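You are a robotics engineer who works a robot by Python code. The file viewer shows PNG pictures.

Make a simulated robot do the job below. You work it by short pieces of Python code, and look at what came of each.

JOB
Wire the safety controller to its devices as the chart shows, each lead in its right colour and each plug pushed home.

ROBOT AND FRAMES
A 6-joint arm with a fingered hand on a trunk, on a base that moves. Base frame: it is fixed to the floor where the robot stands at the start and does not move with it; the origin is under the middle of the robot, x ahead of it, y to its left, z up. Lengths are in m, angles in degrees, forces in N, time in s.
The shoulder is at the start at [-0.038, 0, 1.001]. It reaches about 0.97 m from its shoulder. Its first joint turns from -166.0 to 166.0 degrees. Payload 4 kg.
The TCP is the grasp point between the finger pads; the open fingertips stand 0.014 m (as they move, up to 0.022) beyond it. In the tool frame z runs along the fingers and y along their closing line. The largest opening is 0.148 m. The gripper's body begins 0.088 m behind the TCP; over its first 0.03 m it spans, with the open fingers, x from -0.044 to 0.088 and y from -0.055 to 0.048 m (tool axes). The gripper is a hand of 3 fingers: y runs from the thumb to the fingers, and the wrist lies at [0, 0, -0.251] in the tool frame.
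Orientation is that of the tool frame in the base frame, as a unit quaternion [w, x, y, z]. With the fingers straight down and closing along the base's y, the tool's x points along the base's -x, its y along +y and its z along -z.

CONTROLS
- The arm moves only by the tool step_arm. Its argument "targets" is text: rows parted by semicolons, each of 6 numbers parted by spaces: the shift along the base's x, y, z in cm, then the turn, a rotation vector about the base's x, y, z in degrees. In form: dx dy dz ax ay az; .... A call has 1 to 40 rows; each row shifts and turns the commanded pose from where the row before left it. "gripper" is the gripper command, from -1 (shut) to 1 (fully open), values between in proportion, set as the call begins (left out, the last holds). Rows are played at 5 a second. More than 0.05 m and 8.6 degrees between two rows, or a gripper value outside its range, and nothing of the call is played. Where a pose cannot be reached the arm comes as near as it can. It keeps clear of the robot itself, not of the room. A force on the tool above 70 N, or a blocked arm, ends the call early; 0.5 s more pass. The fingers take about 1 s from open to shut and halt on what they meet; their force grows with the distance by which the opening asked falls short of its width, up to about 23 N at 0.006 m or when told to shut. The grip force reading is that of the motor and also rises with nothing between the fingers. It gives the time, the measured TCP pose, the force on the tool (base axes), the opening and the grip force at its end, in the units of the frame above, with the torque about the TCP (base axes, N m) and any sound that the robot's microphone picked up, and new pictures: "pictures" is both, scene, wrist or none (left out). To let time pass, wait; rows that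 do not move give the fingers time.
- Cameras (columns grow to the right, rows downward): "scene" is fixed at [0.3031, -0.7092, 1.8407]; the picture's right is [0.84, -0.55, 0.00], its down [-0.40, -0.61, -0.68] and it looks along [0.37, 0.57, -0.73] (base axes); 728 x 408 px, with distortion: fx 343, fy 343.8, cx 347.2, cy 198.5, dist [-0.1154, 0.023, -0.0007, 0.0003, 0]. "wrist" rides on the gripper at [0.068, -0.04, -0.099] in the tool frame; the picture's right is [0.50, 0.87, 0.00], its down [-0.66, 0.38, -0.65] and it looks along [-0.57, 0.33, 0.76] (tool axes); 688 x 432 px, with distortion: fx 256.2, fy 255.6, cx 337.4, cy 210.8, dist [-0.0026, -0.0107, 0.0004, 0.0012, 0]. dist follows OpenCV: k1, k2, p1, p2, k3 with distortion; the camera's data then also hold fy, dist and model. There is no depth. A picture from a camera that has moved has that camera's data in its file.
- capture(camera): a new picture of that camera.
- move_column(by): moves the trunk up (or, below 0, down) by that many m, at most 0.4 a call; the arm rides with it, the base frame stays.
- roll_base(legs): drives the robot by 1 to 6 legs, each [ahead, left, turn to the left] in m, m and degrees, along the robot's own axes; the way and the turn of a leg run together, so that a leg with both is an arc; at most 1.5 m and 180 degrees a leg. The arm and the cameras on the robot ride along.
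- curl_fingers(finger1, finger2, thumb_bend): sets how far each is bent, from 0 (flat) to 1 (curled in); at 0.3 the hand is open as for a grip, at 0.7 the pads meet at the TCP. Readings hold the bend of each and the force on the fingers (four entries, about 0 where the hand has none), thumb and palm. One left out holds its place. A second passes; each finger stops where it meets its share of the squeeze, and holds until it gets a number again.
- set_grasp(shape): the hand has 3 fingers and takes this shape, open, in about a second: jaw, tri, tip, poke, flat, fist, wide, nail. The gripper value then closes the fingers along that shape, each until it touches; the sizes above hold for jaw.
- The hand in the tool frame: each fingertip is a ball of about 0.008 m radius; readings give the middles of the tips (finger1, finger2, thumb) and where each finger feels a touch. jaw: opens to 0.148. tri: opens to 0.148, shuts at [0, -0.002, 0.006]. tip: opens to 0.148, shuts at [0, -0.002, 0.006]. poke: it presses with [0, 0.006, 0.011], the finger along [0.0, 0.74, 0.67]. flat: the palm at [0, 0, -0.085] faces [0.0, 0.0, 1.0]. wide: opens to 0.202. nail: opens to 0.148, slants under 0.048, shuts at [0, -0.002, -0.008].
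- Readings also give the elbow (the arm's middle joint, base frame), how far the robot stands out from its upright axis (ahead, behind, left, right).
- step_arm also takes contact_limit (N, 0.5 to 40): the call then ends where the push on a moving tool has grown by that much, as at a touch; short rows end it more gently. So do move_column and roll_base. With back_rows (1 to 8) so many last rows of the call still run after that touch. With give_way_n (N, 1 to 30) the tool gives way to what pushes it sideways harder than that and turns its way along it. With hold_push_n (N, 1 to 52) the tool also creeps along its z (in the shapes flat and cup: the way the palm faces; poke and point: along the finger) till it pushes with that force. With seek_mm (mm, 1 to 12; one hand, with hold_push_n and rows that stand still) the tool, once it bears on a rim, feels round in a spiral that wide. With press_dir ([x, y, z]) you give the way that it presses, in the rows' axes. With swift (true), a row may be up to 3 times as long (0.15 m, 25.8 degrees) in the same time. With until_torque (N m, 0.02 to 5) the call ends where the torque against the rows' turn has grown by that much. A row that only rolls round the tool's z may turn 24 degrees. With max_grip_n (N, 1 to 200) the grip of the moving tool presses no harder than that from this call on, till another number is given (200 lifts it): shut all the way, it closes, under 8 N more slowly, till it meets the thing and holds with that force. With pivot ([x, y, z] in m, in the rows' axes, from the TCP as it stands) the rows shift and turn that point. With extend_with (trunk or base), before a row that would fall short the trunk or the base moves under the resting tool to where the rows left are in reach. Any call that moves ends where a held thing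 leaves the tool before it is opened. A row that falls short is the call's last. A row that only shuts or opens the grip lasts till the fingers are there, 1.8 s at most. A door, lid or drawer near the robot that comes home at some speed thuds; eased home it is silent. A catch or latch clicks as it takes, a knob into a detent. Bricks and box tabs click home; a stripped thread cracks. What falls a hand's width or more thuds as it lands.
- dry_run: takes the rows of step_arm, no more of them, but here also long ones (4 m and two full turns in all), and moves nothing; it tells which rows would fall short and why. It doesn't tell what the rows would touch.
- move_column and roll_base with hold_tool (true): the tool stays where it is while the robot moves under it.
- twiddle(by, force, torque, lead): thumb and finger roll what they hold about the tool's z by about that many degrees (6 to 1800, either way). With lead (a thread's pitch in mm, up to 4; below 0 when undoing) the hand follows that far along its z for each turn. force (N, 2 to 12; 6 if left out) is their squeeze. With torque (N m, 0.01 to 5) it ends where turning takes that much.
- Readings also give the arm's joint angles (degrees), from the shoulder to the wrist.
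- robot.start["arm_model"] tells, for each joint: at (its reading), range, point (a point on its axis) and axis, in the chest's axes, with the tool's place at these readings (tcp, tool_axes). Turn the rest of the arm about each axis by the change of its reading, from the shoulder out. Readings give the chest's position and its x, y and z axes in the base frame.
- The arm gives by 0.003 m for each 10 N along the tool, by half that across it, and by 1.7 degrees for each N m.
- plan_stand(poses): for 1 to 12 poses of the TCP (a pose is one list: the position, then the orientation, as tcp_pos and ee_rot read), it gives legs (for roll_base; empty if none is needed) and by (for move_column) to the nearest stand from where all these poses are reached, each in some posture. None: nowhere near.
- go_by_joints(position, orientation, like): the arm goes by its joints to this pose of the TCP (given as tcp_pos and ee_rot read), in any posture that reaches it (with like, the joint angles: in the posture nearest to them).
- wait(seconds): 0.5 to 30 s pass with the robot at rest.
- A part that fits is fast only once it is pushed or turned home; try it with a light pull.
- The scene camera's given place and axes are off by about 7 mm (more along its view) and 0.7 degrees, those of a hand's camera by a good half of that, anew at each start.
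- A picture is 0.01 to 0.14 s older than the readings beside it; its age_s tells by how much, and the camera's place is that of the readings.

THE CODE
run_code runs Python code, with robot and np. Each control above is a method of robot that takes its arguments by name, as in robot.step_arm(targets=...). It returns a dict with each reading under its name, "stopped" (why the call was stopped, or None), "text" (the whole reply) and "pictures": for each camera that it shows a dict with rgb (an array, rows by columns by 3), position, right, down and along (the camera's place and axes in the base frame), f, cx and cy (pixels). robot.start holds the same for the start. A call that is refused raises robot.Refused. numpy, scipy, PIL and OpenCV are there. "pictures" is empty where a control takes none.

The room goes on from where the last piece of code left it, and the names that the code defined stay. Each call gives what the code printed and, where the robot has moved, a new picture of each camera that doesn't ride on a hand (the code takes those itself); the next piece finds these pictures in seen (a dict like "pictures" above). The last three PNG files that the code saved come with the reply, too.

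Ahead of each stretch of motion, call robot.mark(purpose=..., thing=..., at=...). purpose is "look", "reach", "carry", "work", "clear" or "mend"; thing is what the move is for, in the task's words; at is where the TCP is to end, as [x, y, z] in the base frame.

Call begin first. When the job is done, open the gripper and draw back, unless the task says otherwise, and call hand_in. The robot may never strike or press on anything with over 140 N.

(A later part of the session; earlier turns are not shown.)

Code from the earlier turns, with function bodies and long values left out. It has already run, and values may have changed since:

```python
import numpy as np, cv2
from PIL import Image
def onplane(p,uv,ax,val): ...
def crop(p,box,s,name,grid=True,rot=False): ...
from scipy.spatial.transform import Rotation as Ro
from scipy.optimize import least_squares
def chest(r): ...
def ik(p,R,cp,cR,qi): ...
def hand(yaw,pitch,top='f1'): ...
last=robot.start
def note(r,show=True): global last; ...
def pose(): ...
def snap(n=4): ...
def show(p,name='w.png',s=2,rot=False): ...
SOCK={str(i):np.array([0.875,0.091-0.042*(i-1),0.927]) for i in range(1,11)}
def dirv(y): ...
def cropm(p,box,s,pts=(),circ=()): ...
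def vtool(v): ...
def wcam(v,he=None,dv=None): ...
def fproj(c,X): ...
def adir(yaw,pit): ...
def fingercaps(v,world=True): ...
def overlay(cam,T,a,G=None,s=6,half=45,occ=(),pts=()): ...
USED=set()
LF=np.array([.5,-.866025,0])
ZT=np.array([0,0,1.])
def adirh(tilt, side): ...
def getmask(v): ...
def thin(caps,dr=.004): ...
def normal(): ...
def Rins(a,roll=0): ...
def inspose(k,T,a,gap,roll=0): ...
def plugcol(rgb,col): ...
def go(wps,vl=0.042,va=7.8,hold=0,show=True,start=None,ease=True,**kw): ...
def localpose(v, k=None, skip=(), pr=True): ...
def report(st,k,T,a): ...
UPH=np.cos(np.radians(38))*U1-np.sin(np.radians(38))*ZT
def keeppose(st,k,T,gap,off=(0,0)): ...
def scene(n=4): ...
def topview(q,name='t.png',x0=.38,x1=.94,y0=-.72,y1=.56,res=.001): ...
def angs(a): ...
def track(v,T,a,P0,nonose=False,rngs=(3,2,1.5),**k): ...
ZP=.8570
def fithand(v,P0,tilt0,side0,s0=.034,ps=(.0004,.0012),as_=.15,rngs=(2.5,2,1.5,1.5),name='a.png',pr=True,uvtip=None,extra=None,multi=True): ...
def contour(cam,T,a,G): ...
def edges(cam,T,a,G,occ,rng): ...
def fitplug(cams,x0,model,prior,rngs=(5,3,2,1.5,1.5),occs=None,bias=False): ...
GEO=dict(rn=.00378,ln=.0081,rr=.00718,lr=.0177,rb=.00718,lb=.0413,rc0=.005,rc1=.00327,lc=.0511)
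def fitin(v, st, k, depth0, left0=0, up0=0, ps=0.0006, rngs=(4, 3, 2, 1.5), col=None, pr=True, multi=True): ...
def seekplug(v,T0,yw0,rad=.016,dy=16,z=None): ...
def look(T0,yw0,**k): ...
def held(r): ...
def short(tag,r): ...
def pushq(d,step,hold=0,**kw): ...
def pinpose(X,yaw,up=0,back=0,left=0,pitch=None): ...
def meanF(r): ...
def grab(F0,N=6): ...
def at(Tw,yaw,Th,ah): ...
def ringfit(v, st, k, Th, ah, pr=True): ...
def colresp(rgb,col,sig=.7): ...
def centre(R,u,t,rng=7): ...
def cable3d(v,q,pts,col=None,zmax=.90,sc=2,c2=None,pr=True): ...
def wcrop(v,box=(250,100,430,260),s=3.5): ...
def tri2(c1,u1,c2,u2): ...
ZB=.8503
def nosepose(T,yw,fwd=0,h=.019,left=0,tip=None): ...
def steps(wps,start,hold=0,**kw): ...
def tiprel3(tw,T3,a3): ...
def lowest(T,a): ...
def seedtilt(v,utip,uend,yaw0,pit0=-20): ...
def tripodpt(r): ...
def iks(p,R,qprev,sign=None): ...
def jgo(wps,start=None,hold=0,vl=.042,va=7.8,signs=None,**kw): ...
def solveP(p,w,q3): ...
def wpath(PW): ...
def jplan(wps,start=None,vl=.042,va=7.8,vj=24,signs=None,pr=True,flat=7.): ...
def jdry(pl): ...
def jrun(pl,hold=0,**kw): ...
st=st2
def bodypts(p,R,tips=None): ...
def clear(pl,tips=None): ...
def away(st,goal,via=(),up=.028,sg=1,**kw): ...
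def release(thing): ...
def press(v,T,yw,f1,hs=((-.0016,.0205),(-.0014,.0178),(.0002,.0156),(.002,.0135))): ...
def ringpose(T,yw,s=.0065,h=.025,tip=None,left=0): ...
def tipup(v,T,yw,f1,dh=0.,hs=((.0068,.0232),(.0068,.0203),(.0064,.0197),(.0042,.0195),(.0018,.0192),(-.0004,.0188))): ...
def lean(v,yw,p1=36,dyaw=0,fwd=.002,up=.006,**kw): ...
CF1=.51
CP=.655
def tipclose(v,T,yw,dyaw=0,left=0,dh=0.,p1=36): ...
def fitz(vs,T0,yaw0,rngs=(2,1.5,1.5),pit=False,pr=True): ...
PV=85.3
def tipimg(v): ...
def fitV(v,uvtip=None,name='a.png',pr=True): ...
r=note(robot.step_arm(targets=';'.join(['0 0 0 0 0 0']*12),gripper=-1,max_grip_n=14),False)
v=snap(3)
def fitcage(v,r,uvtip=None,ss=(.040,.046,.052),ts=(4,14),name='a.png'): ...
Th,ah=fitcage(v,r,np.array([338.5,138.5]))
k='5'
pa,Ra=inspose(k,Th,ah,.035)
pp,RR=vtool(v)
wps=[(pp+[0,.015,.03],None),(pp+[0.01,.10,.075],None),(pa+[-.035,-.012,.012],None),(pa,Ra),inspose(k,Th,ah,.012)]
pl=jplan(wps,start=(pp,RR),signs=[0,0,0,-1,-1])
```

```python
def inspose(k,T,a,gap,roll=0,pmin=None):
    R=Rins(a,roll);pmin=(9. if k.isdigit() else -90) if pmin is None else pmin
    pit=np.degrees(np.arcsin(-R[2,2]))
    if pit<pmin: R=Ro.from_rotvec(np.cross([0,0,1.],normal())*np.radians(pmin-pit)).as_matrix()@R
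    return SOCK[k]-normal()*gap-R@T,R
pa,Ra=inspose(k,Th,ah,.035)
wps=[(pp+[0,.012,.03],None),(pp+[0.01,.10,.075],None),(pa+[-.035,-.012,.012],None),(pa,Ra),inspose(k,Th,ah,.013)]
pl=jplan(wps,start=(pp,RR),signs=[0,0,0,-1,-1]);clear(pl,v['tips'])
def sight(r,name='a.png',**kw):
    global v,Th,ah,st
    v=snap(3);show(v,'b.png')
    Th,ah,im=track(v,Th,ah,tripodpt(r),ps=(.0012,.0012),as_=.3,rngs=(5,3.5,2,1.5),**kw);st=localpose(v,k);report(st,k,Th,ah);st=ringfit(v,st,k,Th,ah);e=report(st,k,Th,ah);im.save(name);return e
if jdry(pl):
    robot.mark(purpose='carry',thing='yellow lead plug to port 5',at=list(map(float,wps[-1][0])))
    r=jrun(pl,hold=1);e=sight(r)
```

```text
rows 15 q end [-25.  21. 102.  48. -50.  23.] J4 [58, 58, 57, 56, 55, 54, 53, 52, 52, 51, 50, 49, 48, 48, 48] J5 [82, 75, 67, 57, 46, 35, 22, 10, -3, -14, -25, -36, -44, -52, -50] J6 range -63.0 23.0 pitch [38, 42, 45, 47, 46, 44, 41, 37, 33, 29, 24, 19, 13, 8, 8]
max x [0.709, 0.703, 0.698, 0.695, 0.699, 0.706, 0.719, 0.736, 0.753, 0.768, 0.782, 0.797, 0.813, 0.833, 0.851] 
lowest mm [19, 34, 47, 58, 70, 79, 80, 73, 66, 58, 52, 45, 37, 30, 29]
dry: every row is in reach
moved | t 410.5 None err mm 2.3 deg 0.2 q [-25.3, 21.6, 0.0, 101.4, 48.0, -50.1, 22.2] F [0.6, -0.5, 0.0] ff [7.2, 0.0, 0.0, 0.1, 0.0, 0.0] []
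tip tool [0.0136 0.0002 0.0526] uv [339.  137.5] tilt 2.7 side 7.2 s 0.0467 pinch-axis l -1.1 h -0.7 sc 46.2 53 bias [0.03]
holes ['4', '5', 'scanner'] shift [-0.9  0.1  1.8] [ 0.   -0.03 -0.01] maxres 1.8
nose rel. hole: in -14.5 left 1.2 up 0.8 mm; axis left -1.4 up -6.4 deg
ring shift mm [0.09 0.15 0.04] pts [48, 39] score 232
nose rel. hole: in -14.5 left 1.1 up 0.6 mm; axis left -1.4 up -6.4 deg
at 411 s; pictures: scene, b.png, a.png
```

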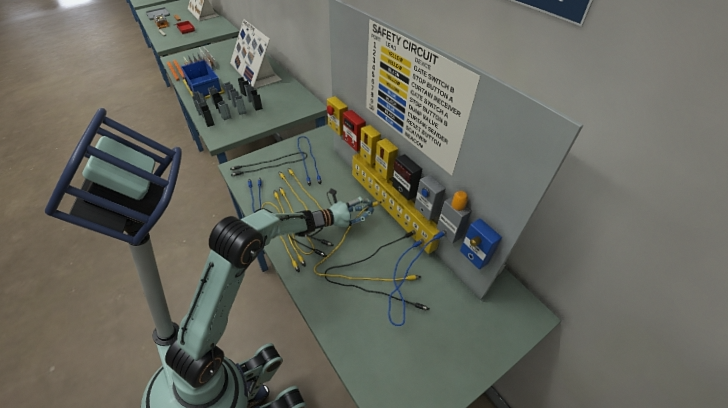

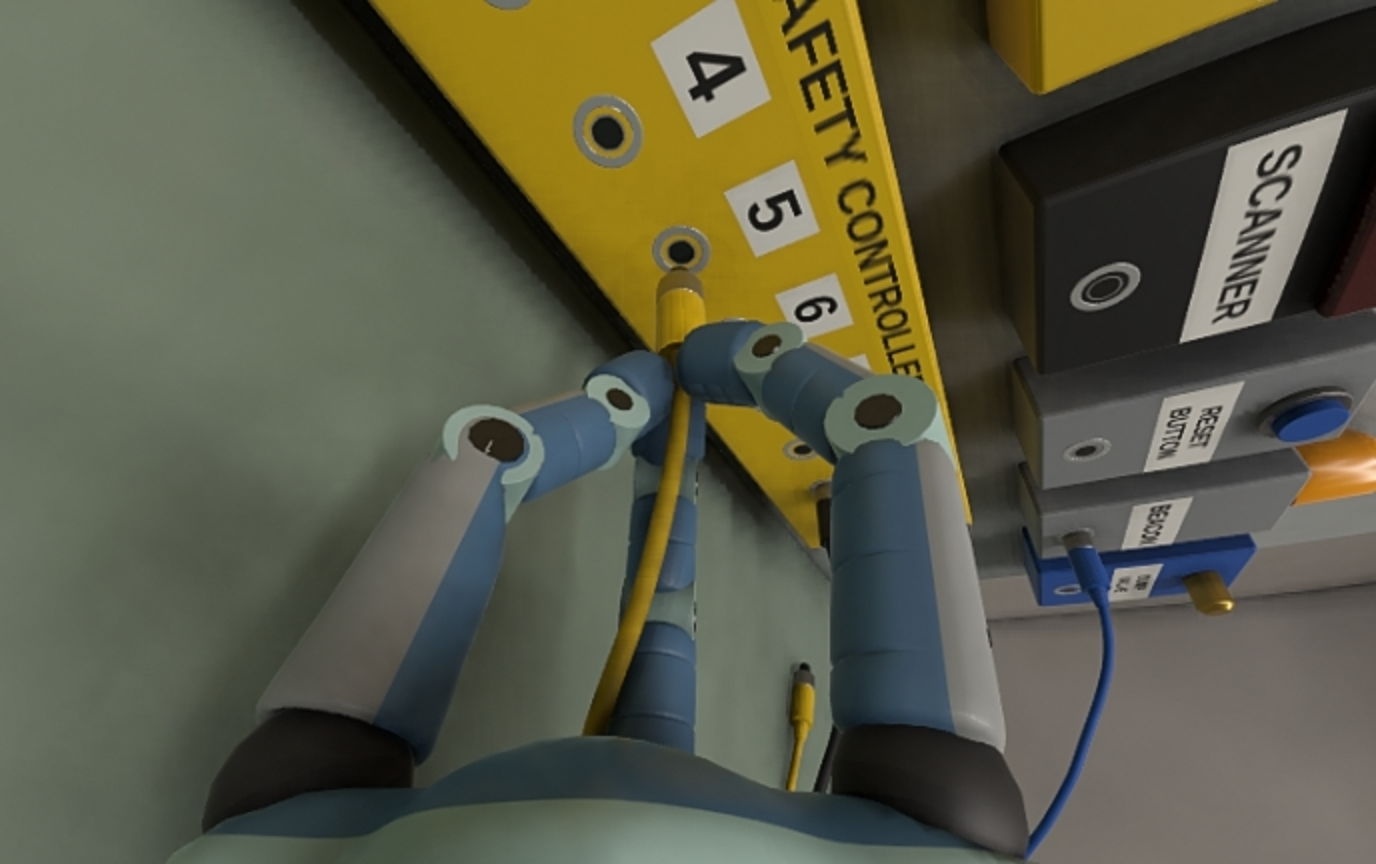

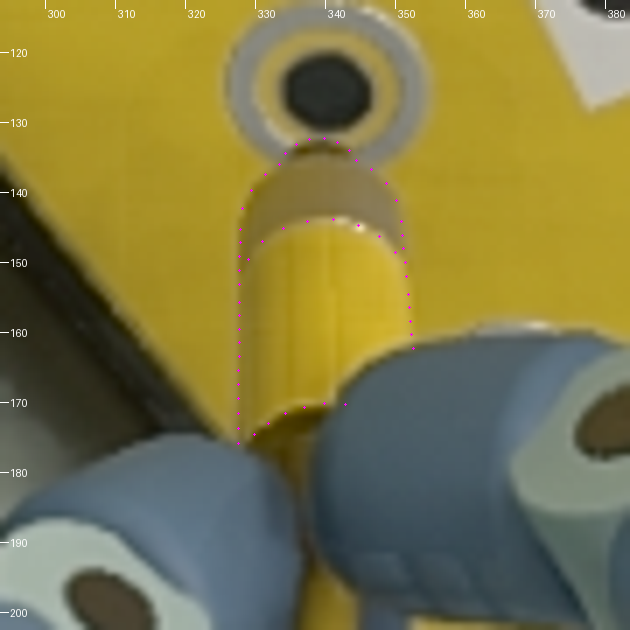

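```python
def enter(thing,pmin=None):
    global v,r,xin
    g=inspose(k,Th,ah,.005,pmin=pmin);robot.mark(purpose='work',thing=thing,at=list(map(float,keeppose(g,k,Th,-.008)[0])))
    r=go([g,keeppose(g,k,Th,-.008)],vl=.003,va=1.2,start=st,ease=False,contact_limit=4,show=False);short('push 1',r);print(r['stopped'] and r['stopped'][:40])
    return depth(.003)
def depth(d0,name='a.png'):
    global v
    v=snap(3);s_=localpose(v,k,skip=(k,));e=report(s_,k,Th,ah);aw=s_[1]@ah
    T_,a_,x_,im=fitin(v,s_,k,d0,np.degrees(aw@np.cross([0,0,1.],normal())),np.degrees(aw[2]));im.save(name);return x_
x_=enter('yellow lead plug into port 5',pmin=7.5)
```

```text
push 1 | t 412.9 stop True F [-1.7, 0.0, -0.4] ff [9.5, 0.0, 0.0, 0.0, 0.0, 0.1] []
stopped in row 7: the force on the tool 
holes ['4', 'scanner'] shift [-0.9  0.3  0.1] [-0.07  0.01  0.01] maxres 0.9
nose rel. hole: in -2.7 left -0.0 up 1.2 mm; axis left -0.0 up -4.5 deg
in socket: depth -1.8 left -0.4 up 1.3 mm, axis left 0.5 up -4.4, sc 29.9 n 40
   f1 s 49.6 left 2.3 up 8.0  to face 50.6
   f2 s 48.6 left -5.9 up -7.4  to face 50.8
   th s 48.6 left 0.8 up -9.9  to face 51.0
at 414 s; pictures: scene, a.png
```

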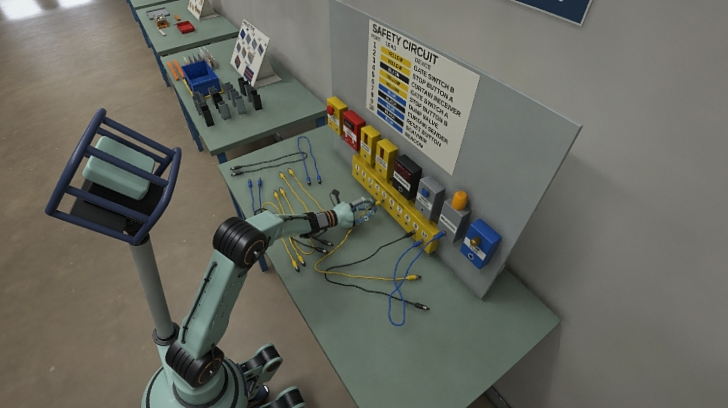

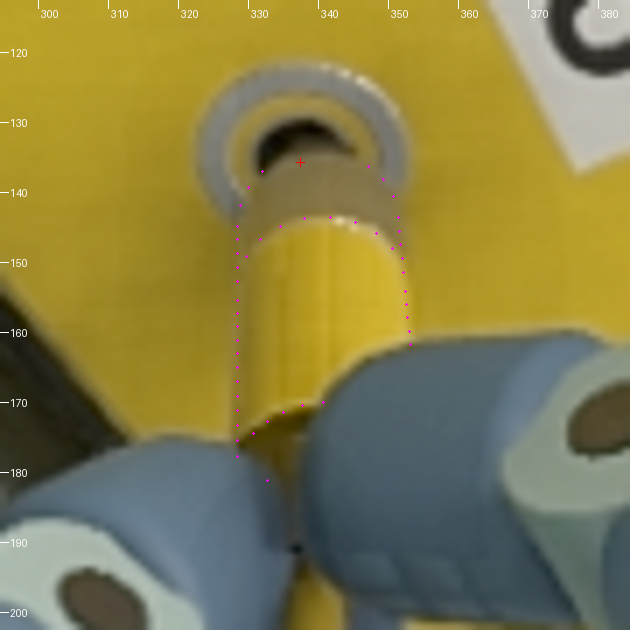

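```python
Th,ah,im=track(v,Th,ah,tripodpt(r),ps=(.0012,.0012),as_=.3,rngs=(3,2,1.5));st=localpose(v,k,skip=(k,));report(st,k,Th,ah);st=ringfit(v,st,k,Th,ah);e=report(st,k,Th,ah);im.save('a.png');print(r['fingertips'])
```

```text
tip tool [0.0144 0.0008 0.0537] uv [340.5 136.2] tilt 4.8 side 7.9 s 0.0483 pinch-axis l -0.2 h -0.1 sc 37.1 47 bias [-0.]
holes ['4', 'scanner'] shift [-0.9  0.3  0.1] [-0.07  0.01  0.01] maxres 0.9
nose rel. hole: in -1.5 left -0.4 up 2.1 mm; axis left 0.7 up -2.5 deg
ring shift mm [0.21 0.38 0.03] pts [18, 31] score 132
nose rel. hole: in -1.5 left -0.6 up 1.8 mm; axis left 0.7 up -2.5 deg
[[0.0163, 0.007, 0.0037], [-0.0009, 0.0063, 0.0065], [0.0002, -0.0008, 0.0058]]
at 414 s; pictures: a.png
```

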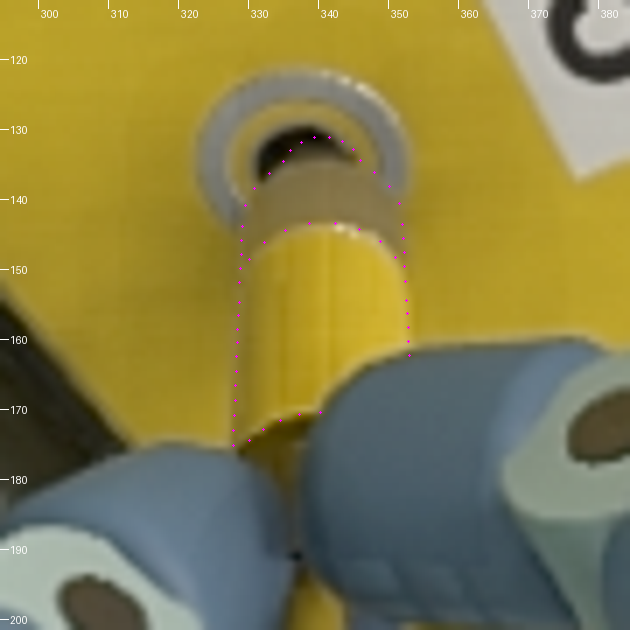

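```python
r=go([keeppose(st,k,Th,.0028,(0,-.0003)),keeppose(st,k,Th,-.008,(0,-.0003))],vl=.0025,start=st,ease=False,contact_limit=5,show=False);short('push 1',r)
x_=depth(.003)
```

```text
push 1 | t 415.9 stop True F [-1.2, -0.7, -0.1] ff [9.3, 0.0, 0.1, 0.1, 0.0, 0.0] []
holes ['4', 'scanner'] shift [-0.2  0.2  1.1] [-0.04 -0.    0.01] maxres 1.1
nose rel. hole: in 1.5 left 0.2 up 0.5 mm; axis left 0.6 up -2.5 deg
in socket: depth 3.5 left 0.1 up 0.0 mm, axis left 2.2 up -3.1, sc 33.6 n 46
   f1 s 51.5 left 3.9 up 9.0  to face 47.6
   f2 s 51.2 left -4.3 up -6.4  to face 47.8
   th s 51.0 left 2.4 up -8.9  to face 48.0
at 416 s; pictures: scene, a.png
```

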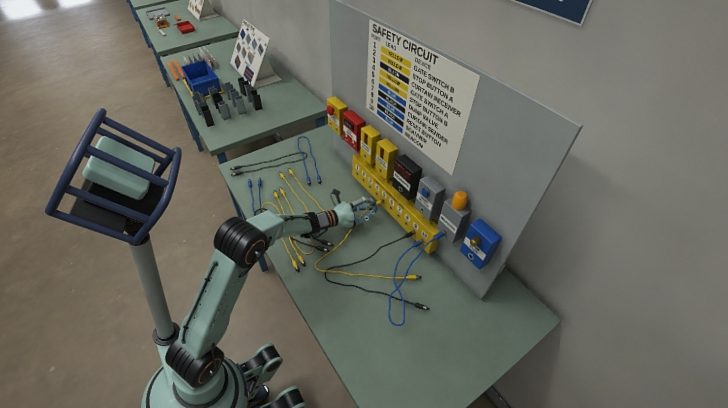

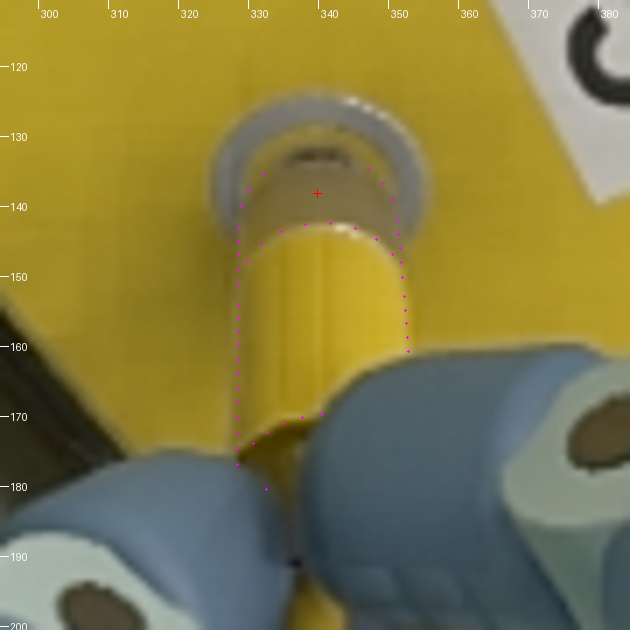

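```python
def home():
    global r
    r=pushq(.013,.0033,contact_limit=16);short('push 2',r)
    if 'snap' not in r['text']: print('NO SNAP');depth(.005);return False
    F=-np.array(r['ft_force'])@normal();d=-(F+4.)/1.75*1e-3
    r=pushq(d,.0035,hold=1);print('pull %.1f mm'%(d*1e3),r['ft_force'],r['finger forces'])
    x_=depth(.008);ok=x_[0]>.0066 and np.array(r['ft_force'])@normal()>1.
    if ok: USED.add(k)
    print('HOLDS' if ok else 'CHECK');return ok
ok=home();q=scene(6);topview(q,'t.png')
```

```text
push 2 | t 420.3 stop True F [-3.9, 1.2, -1.2] ff [10.9, 0.0, 0.1, 0.1, 0.1, 0.0] ['heard: snap']
pull -4.5 mm [5.2, -0.1, -0.6] [6.1, 0.0, 0.1, 0.0, 0.0, 0.0]
holes ['4', '8', 'scanner'] shift [-1.8  1.5  1. ] [-0.03 -0.02  0.01] maxres 1.8
nose rel. hole: in 6.9 left -0.9 up -0.1 mm; axis left 0.6 up -2.6 deg
in socket: depth 8.2 left 0.3 up 0.1 mm, axis left 2.8 up -3.6, sc 35.8 n 46
   f1 s 50.9 left 2.9 up 8.2  to face 42.2
   f2 s 50.5 left -5.3 up -7.2  to face 42.4
   th s 50.2 left 1.4 up -9.7  to face 42.6
HOLDS
at 421 s; pictures: scene, a.png, t.png
```

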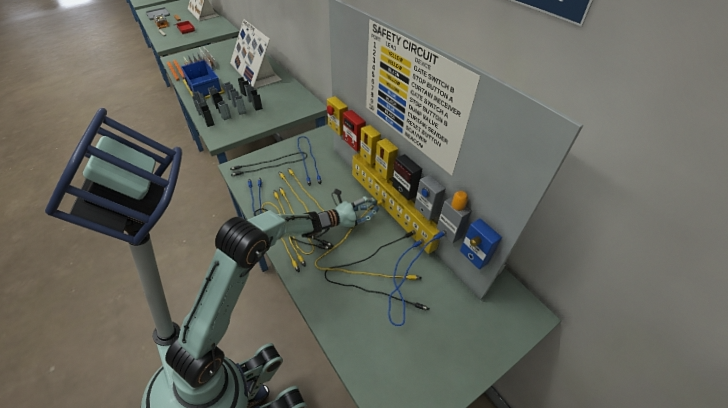

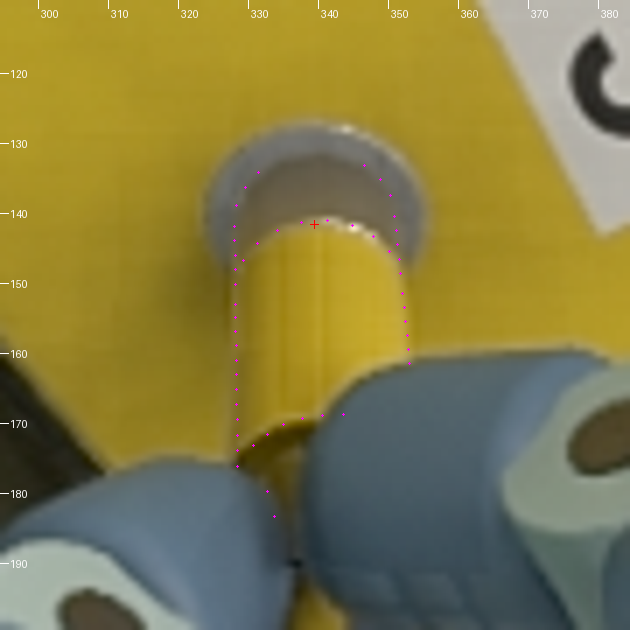

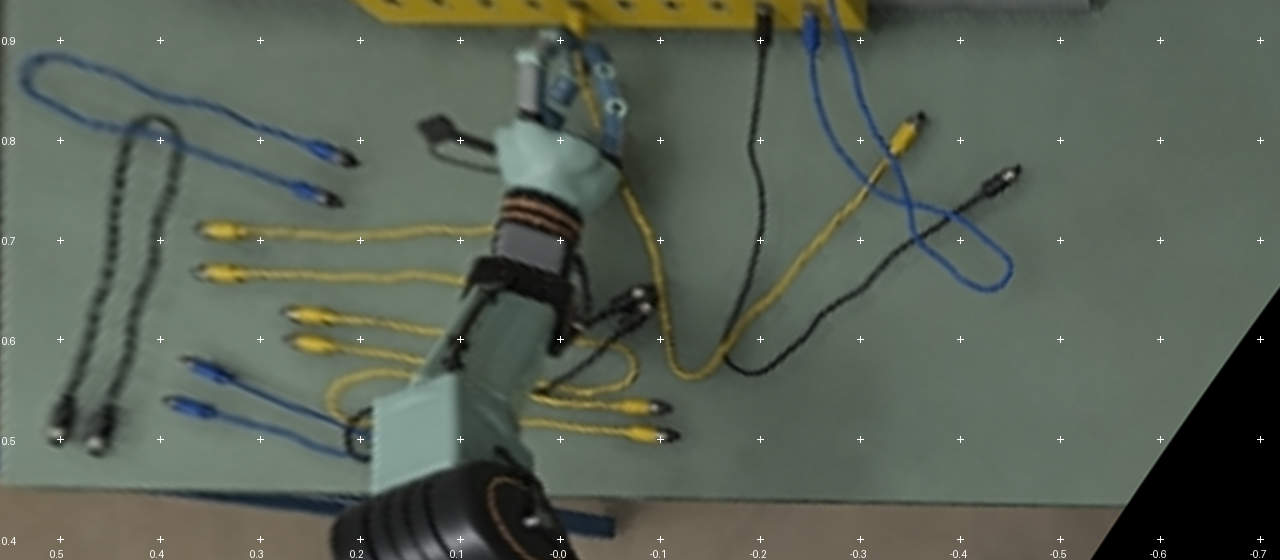

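```python
def qsat(p,R,base):
    cp,cR=chest(last);b0=np.array(last['robot x, y, heading'][:2]);d=np.r_[np.array(base)-b0,0];out=[]
    az=-np.degrees(np.arctan2(p[1]-R[1,2]*.251-base[1],p[0]-R[0,2]*.251-base[0]))
    for j4 in(-120,-40,40,120):
        for j5 in(50,-50):
            for j6 in(-100,100):
                q_,e=ik(p,R,cp+d,cR,np.r_[az,20,90,j4,j5,j6])
                if e<1e-3 and not any(np.abs(q_-o).max()<1 for o in out): out.append(q_)
    return [o.round().astype(int).tolist() for o in out]
Tg_,ag_=np.array([.017,.004,.056]),adirh(np.radians(10),np.radians(6))
def pickposes(T,yw,dyaw):
    g=ringpose(np.array(T),yw,0,.0165);return g,lean(g,yw,36,dyaw)[0][-1]
for base in((.19,.15),(.19,.22),(.22,.2)):
    print(base)
    for nm,T_,y_,dy in(('B3a',(.745,.215),-110,20),('B3b',(.8,.08),45,-10),('K2',(.64,-.09),-55,10),('Y2',(.53,-.11),-92,15),('K3',(.49,.48),162,-20),('Y4',(.67,.365),89,-15),('P',(.8,.39),50,-10)):
        a,b=pickposes(T_,y_,dy);print('  ',nm,qsat(*a,base),qsat(*b,base))
    for kk in('8','reset','7','4','1','stopA'): print('  ',kk,qsat(*inspose(kk,Tg_,ag_,-.008),base))
```

```text
(0.19, 0.15)
   B3a [] [[-30, 41, 52, 127, -104, 2]]
   B3b [[13, 22, 68, 7, 74, 0]] [[30, 12, 105, -102, -55, 125], [30, 12, 105, 78, 55, -55]]
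   K2 [[28, 4, 99, 5, 61, 86]] [[13, -12, 138, -106, 24, -170], [13, -12, 138, 74, -24, 10]]
   Y2 [[34, -4, 111, 4, 60, 117]] [[4, -11, 136, 106, -53, 8]]
   K3 [[-45, 9, 95, -6, 69, -56]] [[-21, 21, 88, 40, 91, -71], [-21, 21, 88, -140, -91, 109]]
   Y4 [[-19, 10, 89, 0, 67, -10]] [[4, 5, 113, 68, 60, -62], [4, 5, 113, -112, -60, 118]]
   P [[-20, 27, 61, -2, 75, 30]] [[-10, 6, 112, -88, -22, 127], [-10, 6, 112, 92, 22, -53]]
   8 [[38, 25, 97, -45, -47, 97], [38, 25, 97, 135, 47, -83]]
   reset [[45, 22, 82, -68, -41, 125], [45, 22, 82, 112, 41, -55]]
   7 [[34, 22, 102, -39, -46, 92], [34, 22, 102, 141, 46, -88]]
   4 [[18, 14, 114, -17, -43, 74], [18, 14, 114, 163, 43, -106]]
   1 [[0, 12, 117, 10, -43, 53]]
   stopA [[-27, 8, 101, 60, -41, 6]]
(0.19, 0.22)
   B3a [] [[-24, 34, 64, 127, -97, 2]]
   B3b [[20, 26, 63, 9, 77, -7]] [[38, 18, 97, -106, -61, 126], [38, 18, 97, 74, 61, -54]]
   K2 [[36, 9, 92, 7, 63, 77]] [[27, -8, 134, -130, 15, -153], [27, -8, 134, 50, -15, 27]]
   Y2 [[42, 3, 103, 6, 61, 108]] [[18, -9, 134, 101, -42, 4]]
   K3 [[-37, 2, 104, -5, 66, -63]] [[-14, 18, 92, 37, 94, -78], [-14, 18, 92, -143, -94, 102]]
   Y4 [[-10, 7, 92, 2, 66, -20]] [[14, 7, 111, 65, 68, -65], [14, 7, 111, -115, -68, 114]]
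   P [[-13, 23, 67, 0, 73, 23]] [[0, 5, 113, -93, -31, 127], [0, 5, 113, 87, 31, -53]]
   8 [[44, 32, 86, -54, -47, 106], [44, 32, 86, 126, 47, -74]]
   reset [[50, 31, 68, -75, -44, 134], [50, 31, 68, 104, 44, -46]]
   7 [[40, 28, 93, -48, -47, 100], [40, 28, 93, 132, 47, -80]]
   4 [[27, 18, 108, -29, -44, 84], [27, 18, 108, 151, 44, -96]]
   1 [[10, 13, 116, -5, -43, 64]]
   stopA [[-18, 4, 106, -130, 34, -165], [-18, 4, 106, 50, -34, 15]]
(0.22, 0.2)
   B3a [] [[-27, 31, 71, 128, -97, 6]]
   B3b [[19, 20, 73, 9, 72, -6]] [[38, 13, 105, -104, -61, 122], [38, 13, 105, 76, 61, -58]]
   K2 [[36, 4, 100, 7, 60, 77]] [[26, -13, 140, -129, 16, -153], [26, -13, 140, 51, -16, 27]]
   Y2 [[43, -3, 110, 7, 59, 107]] [[15, -14, 139, 101, -43, 6]]
   K3 [[-42, 0, 106, -6, 66, -58]] [[-17, 15, 98, 38, 90, -77], [-17, 15, 98, -142, -90, 103]]
   Y4 [[-14, 4, 98, 1, 64, -16]] [[13, 3, 117, 67, 66, -67], [12, 3, 117, -113, -66, 113]]
   P [[-16, 19, 75, -1, 70, 26]] [[-3, 2, 119, -88, -29, 123], [-3, 2, 118, 92, 29, -57]]
   8 [[44, 27, 95, -51, -51, 102], [44, 27, 95, 129, 51, -78]]
   reset [[51, 25, 78, -72, -47, 128], [51, 25, 78, 108, 47, -52]]
   7 [[40, 23, 102, -46, -50, 97], [40, 23, 101, 134, 50, -83]]
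   4 [[26, 14, 116, -27, -47, 81], [26, 14, 116, 153, 47, -99]]
   1 [[8, 9, 123, -1, -45, 62]]
   stopA [[-23, 1, 110, -127, 39, -167], [-23, 1, 110, 53, -38, 13]]
at 421 s; pictures: none, as the robot has not moved
```

```python
from PIL import ImageDraw
q=scene(6)
b0=np.array(last['robot x, y, heading'][:2]);th=np.linspace(0,2*np.pi,60)
circ=[fproj(q,np.c_[b0[0]+r_*np.cos(th),b0[1]+r_*np.sin(th),np.full(60,z_)]) for r_,z_ in((.35,.05),(.25,.15))]
im=cropm(q,(110,150,370,408),4,circ=circ);im=Image.fromarray((255*(np.array(im)/255.)**.7).astype(np.uint8));im.save('a.png')
print(onplane(q,np.array([264.,270]),2,0.),onplane(q,np.array([221.,166]),2,ZB))
s0=robot.start['pictures']['scene'];im=crop(s0,(60,150,370,408),3.5 if 0 else 3,'b.png')
```

```text
[5.01942340e-01 5.23288766e-01 2.22044605e-16] [0.46907471 0.55318439 0.8503    ]
at 421 s; pictures: a.png, b.png
```

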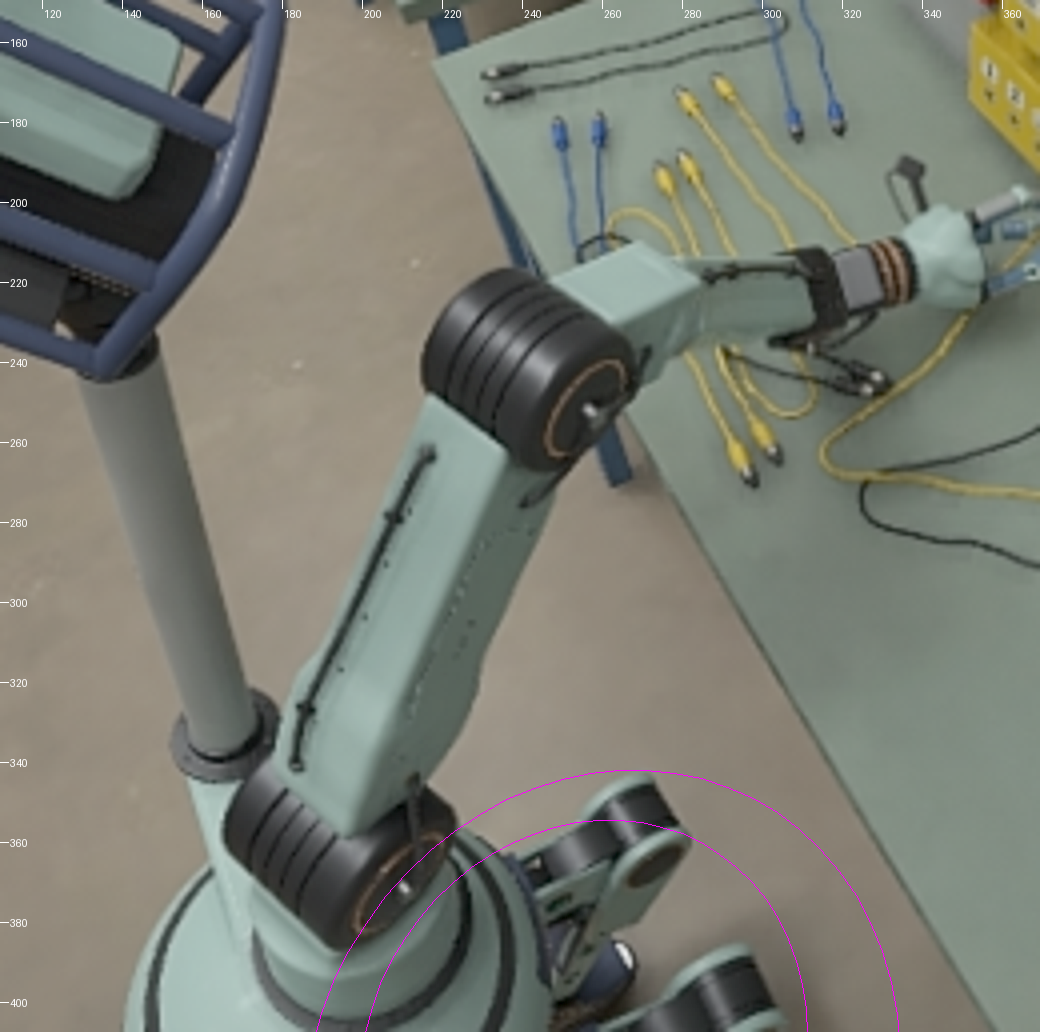

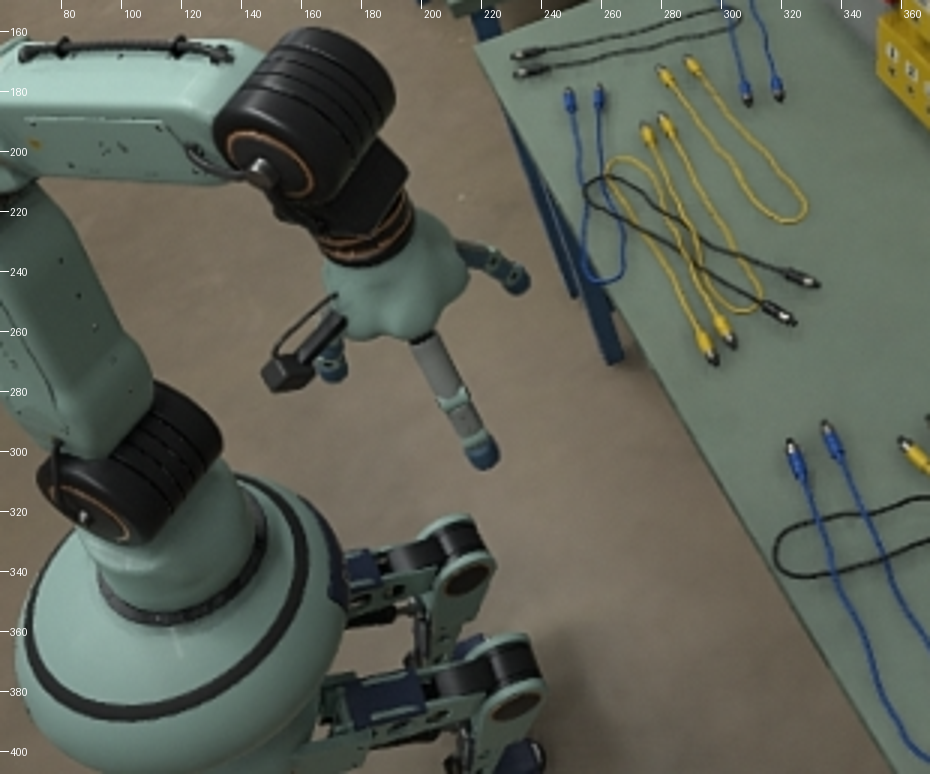

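```python
s=least_squares(lambda x:np.r_[fproj(q,np.array([x[0],b0[1]+x[1],x[2]]))[0]-[270,351],fproj(q,np.array([x[0],b0[1]-x[1],x[2]]))[0]-[292,395]],[.35,.1,.3]);print('knee centre ahead %.3f, half span %.3f, z %.2f'%(s.x[0]-b0[0],s.x[1],s.x[2]),s.fun.round(1))
def lean(v,yw,p1=36,dyaw=0,fwd=.002,up=.006,roll=0):
    pp,RR=v if isinstance(v,tuple) else vtool(v);M=np.array([-.0035,-.002,.006]);X=pp+RR@M;wps=[];p0=PV
    def Rf(f):
        R=hand(yw+dyaw*f,p0+(p1-p0)*f);return R@Ro.from_rotvec(ZT*np.radians(roll*f)).as_matrix()
    L=sum(np.degrees(Ro.from_matrix(Rf(a+.1)@Rf(a).T).magnitude()) for a in np.arange(0,1,.1))
    n=int(np.ceil(L/7.7+1));sp_=np.ones(n);sp_[0]=sp_[-1]=.5
    for f in np.cumsum(sp_)/sp_.sum():
        R=Rf(f);wps.append((X+(dirv(yw)*fwd+[0,0,up])*f-R@M,R))
    return (wps,(pp,RR))
for base in((.15,.33),(.15,.38),(.12,.38)):
    print(base)
    g=ringpose(np.array([.745,.215]),-110,0,.0165);print('   vert',qsat(*g,base))
    for p1,dy,ro in((36,0,-25),(40,15,-22),(42,25,-20)): print('   ',p1,dy,ro,qsat(*lean(g,-110,p1,dy,roll=ro)[0][-1],base))
topview(q,'t.png',x0=.6,x1=.94,y0=.05,y1=.56,res=.0005);
```

```text
knee centre ahead 0.171, half span 0.101, z 0.41 [-0.5  0.3  0.5 -0.3]
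(0.15, 0.33)
   vert [[6, 31, 53, -3, 84, 165]]
    36 0 -25 []
    40 15 -22 [[-11, 37, 54, -50, 93, 150], [-11, 37, 54, 130, -93, -30]]
    42 25 -20 [[-11, 30, 67, -51, 82, 150], [-11, 30, 67, 129, -82, -30]]
(0.15, 0.38)
   vert [[11, 33, 50, -2, 85, 160]]
    36 0 -25 [[-6, 52, 28, -52, 109, 144], [-6, 52, 28, 128, -109, -36]]
    40 15 -22 [[-7, 36, 57, -50, 88, 148], [-7, 36, 57, 130, -88, -32]]
    42 25 -20 [[-6, 29, 69, -51, 77, 147], [-6, 29, 69, 129, -77, -33]]
(0.12, 0.38)
   vert [[10, 42, 32, -2, 94, 160]]
    36 0 -25 []
    40 15 -22 [[-6, 43, 43, -50, 92, 143], [-6, 43, 43, 130, -92, -37]]
    42 25 -20 [[-6, 34, 58, -50, 80, 143], [-6, 34, 58, 130, -80, -37]]
at 421 s; pictures: t.png
```

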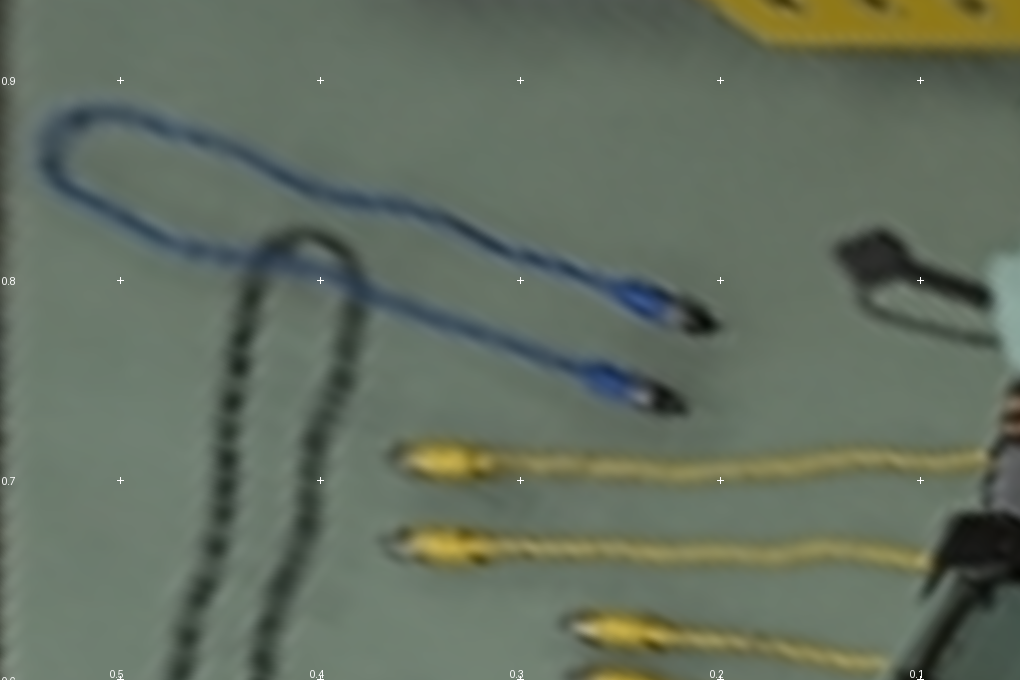

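```python
def release(thing):
    robot.mark(purpose='clear',thing=thing,at=list(map(float,pose()[0]+[0,0,.028])))
    r=note(robot.curl_fingers(finger1=CF1,finger2=CP,thumb_bend=CP),False);print('opened',r['bend'],r['ft_force'],r['finger forces']);return r
def away(st,goal,via=(),up=.028,sg=1,drop=.04,**kw):
    p,R=st;n=normal()
    wps=[(p+[0,0,up]-n*.006,R),(p+[0,0,up+.022]-n*.055,None)]+[(np.array(x),None) for x in via]+([(goal[0]+[0,0,drop],None)] if drop else [])+[goal]
    return jplan(wps,start=st,signs=[0]*(len(wps)-1)+[sg],**kw)
tuck=(np.array([.63,-.20,.985]),hand(-70,78))
pl=away(vtool(v),tuck,drop=0);ok=jdry(pl);clear(pl)
print(qsat(*ringpose(np.array([.745,.215]),-110,0,.0165),(.2,.35)))
if ok:
    r=release('yellow lead plug in port 5')
    r=jrun(away(pose(),tuck,drop=0,pr=False))
    q=scene(4);topview(q,'t.png')
```

```text
rows 18 q end [-10.   4.  79. -14.  82. 141.] J4 [45, 43, 39, 34, 30, 26, 25, 24, 20, 15, 11, 6, 2, -2, -6, -9, -13, -14] J5 [-48, -42, -35, -27, -18, -9, 0, 9, 19, 28, 36, 44, 52, 59, 66, 73, 79, 82] J6 range 24.0 141.0 pitch [7, 10, 13, 16, 21, 25, 31, 36, 41, 47, 53, 58, 64, 69, 74, 77, 78, 77]
dry: every row is in reach
max x [0.871, 0.86, 0.848, 0.836, 0.825, 0.814, 0.802, 0.789, 0.776, 0.762, 0.748, 0.734, 0.734, 0.735, 0.735, 0.735, 0.733, 0.733] 
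lowest mm [41, 54, 61, 66, 71, 75, 81, 87, 90, 93, 96, 99, 102, 106, 109, 112, 115, 116]
[[8, 21, 70, -3, 76, 162]]
opened [0.52, 0.64, 0.66] [-0.6, -0.3, -0.3] [0.0, 0.1, 0.0, 0.0, 0.0, 0.0]
moved | t 426.4 None err mm 1.8 deg 0.4 q [-10.0, 3.7, 0.0, 78.6, -14.1, 81.9, 141.2] F [0.0, -0.7, -0.6] ff [0.0, 0.1, 0.0, 0.0, 0.1, 0.0] []
at 426 s; pictures: scene, t.png
```

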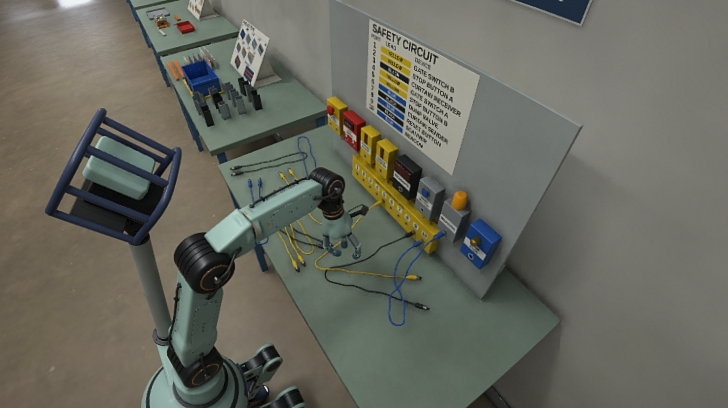

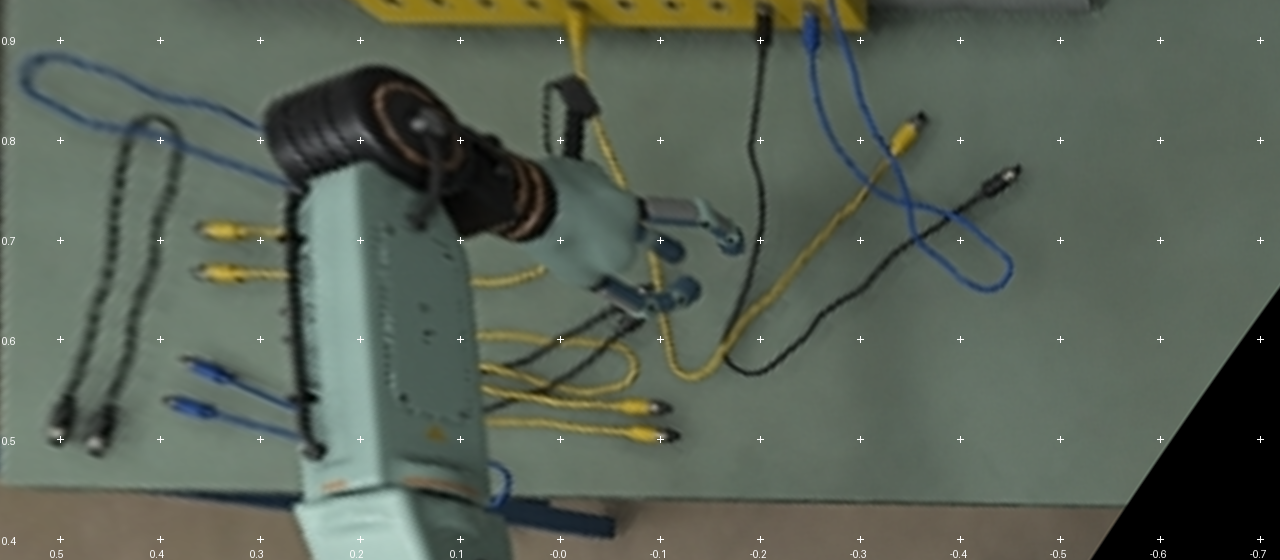

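```python
COL='blue';T0=np.array([.740,.215,ZP]);yw0=-110
goal=ringpose(T0,yw0,s=.0085,h=.045)
robot.mark(purpose='reach',thing='blue lead plug for port 8',at=list(map(float,goal[0])))
r=note(robot.roll_base(legs=[[.055,.575,0]]));print(r['robot x, y, heading'],r['stands out'])
def to(goal,via=(),sg=1,drop=.035,**kw):
    wps=[(np.array(x),None) for x in via]+([(goal[0]+[0,0,drop],None)] if drop else [])+[goal]
    return jplan(wps,signs=[0]*(len(wps)-1)+[sg],**kw)
pl=to(goal);clear(pl)
if not r['stopped'] and jdry(pl):
    r=jrun(pl,hold=1);v,T,yw=look(T0,yw0,rad=.016,dy=12);print(r['fingertips'])
```

```text
stop: None | t 432.1 tcp [0.6839, 0.382, 0.9862] F [-0.6, -0.6, 0.1] T [0.0, 0.01, 0.01] bend [0.51, 0.65, 0.65] ff [0.0, 0.1, 0.0, 0.0, 0.1, 0.0] q [-10.0, 3.7, 0.0, 78.7, -14.2, 81.9, 141.2]
[0.1934, 0.3625, -0.1] [0.589, 0.313, 0.357, 0.26]
rows 7 q end [  8.  22.  63.  -3.  82. 162.] J4 [-13, -12, -10, -8, -6, -4, -3] J5 [82, 82, 82, 82, 82, 82, 82] J6 range 143.0 162.0 pitch [78, 79, 80, 81, 82, 84, 85]
max x [0.793, 0.806, 0.818, 0.828, 0.837, 0.842, 0.843] 
lowest mm [112, 102, 92, 81, 67, 48, 30]
dry: every row is in reach
moved | t 433.8 None err mm 1.8 deg 0.1 q [8.5, 21.7, 0.0, 64.2, -2.6, 81.4, 162.1] F [0.3, -0.5, -0.1] ff [0.0, 0.0, 0.1, 0.1, 0.0, 0.0] []
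seek score 0.97 [0.742 0.223 0.857] -102.0
plug tip [0.7412 0.2225] yaw -104.9 71 39
[[0.0371, 0.0213, 0.0064], [-0.015, 0.0086, 0.006], [-0.0003, -0.0172, 0.0062]]
at 434 s; pictures: scene, a.png, b.png
```

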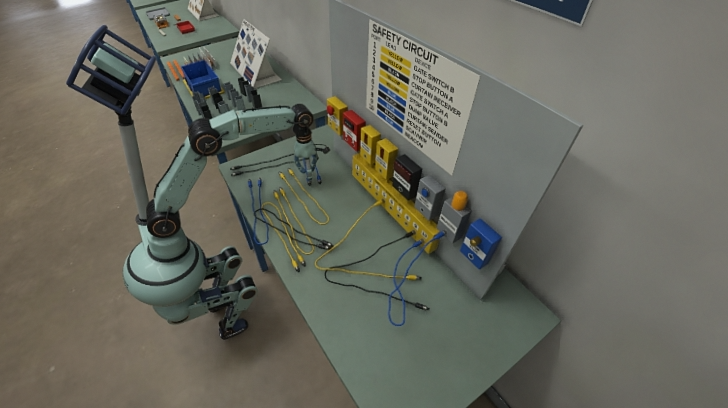

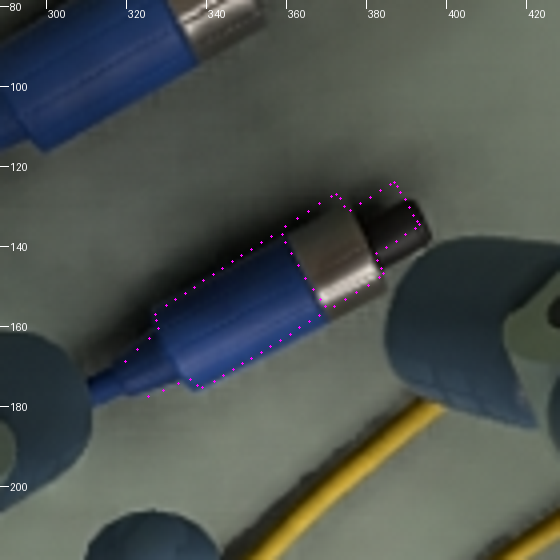

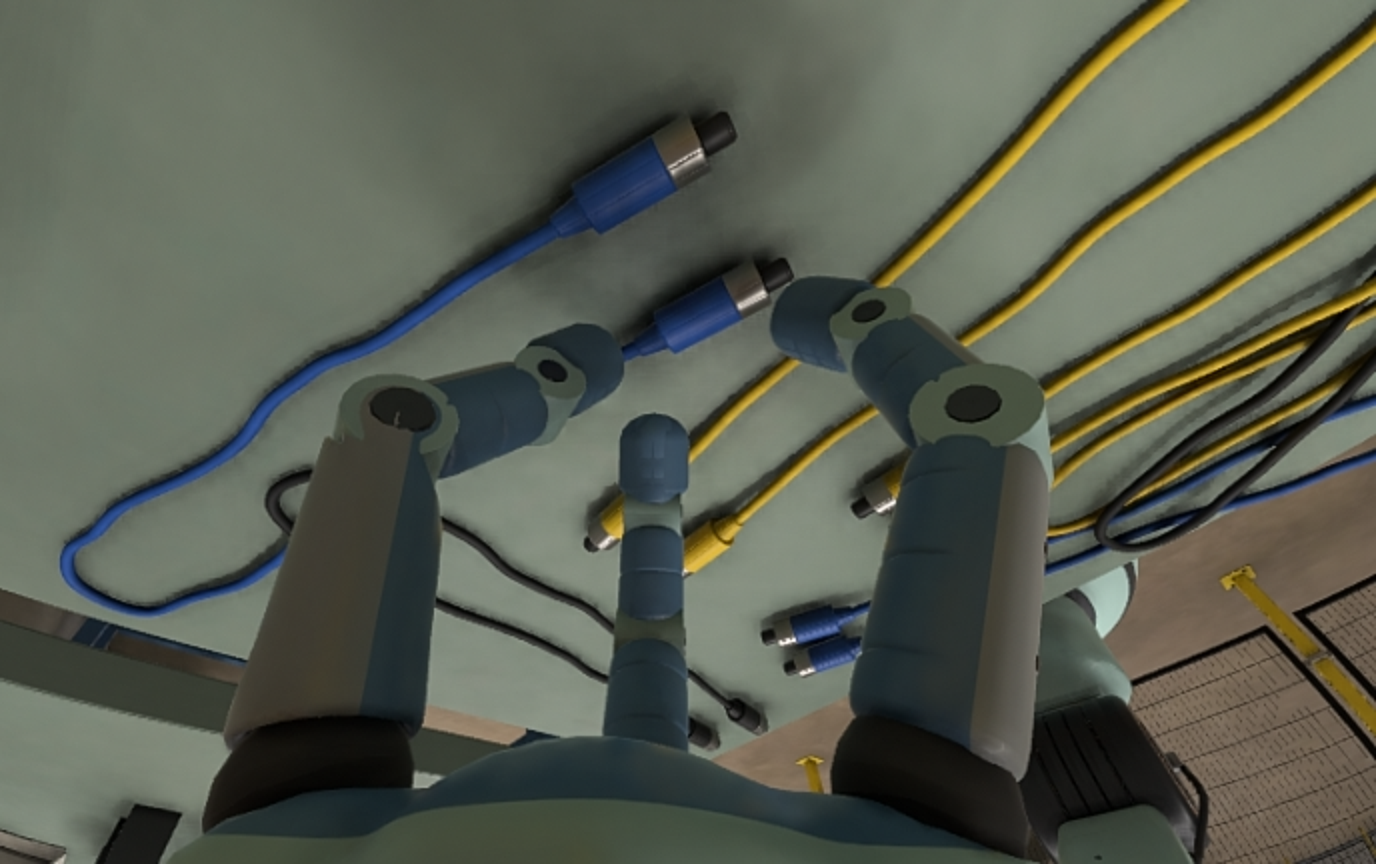

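```python
def fitbest(v,T0,yw0,ls=(-.002,0,.002),ys=(-5,0,5),ss=(0,),name='a.png',z=None):
    z=ZP if z is None else z
    c=wcam(v);c['mask']=getmask(v);c['pmask']=plugcol(v['rgb'],COL).astype(np.float32);o=thin(fingercaps(v),.001);mod=lambda x:(np.r_[x[:2],z],adir(x[2],0),GEO);res=[]
    for l in ls:
        for dy in ys:
            for s in ss:
                P=T0-dirv(yw0)*(.025+s)+dirv(yw0+90)*l+dirv(yw0+dy)*.025
                try: x,info=fitplug([c],np.r_[P[:2],np.radians(yw0+dy)],mod,lambda x:np.zeros(1),(3,2,1.5),[o])
                except Exception: continue
                q_,n_,w=edges(c,*mod(x),o,1.5);e=((fproj(c,contour(c,*mod(x))[0])-q_)*n_).sum(1)
                res.append(((np.minimum(w*2,1)*np.exp(-.5*(e/.6)**2)).sum(),x,info))
    res.sort(key=lambda t:-t[0]);sc,x,info=res[0];fitbest.sc=sc
    print('plug tip',x[:2].round(4),'yaw %.1f'%np.degrees(x[2]),info['n'],info['inl'],'sc',[round(t[0]) for t in res[:6]])
    h=int(np.clip(.04/np.linalg.norm(c['position']-mod(x)[0])*256,16,90));c=dict(c);c['rgb']=(255*(v['rgb']/255.)**.7).astype(np.uint8)
    if name: overlay(c,*mod(x),s=max(1,300//h),half=h,occ=o).save(name)
    return mod(x)[0],np.degrees(x[2])
def look(T0,yw0,**k):
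    v=snap(3);T,yw=seekplug(v,np.r_[T0[0],T0[1],ZP],yw0,**k);T,yw=fitbest(v,T,yw);show(v,'b.png');return v,T,yw
T,yw=fitbest(v,T,yw);fitz([v],T,yw);
```

```text
plug tip [0.7379 0.2234] yaw -110.4 71 47 sc [42, 42, 42, 38, 37, 35]
tip [0.741  0.222  0.8635] yaw -110.5 pitch 0.0 72 70 bias [0.01]
at 434 s; pictures: a.png
```

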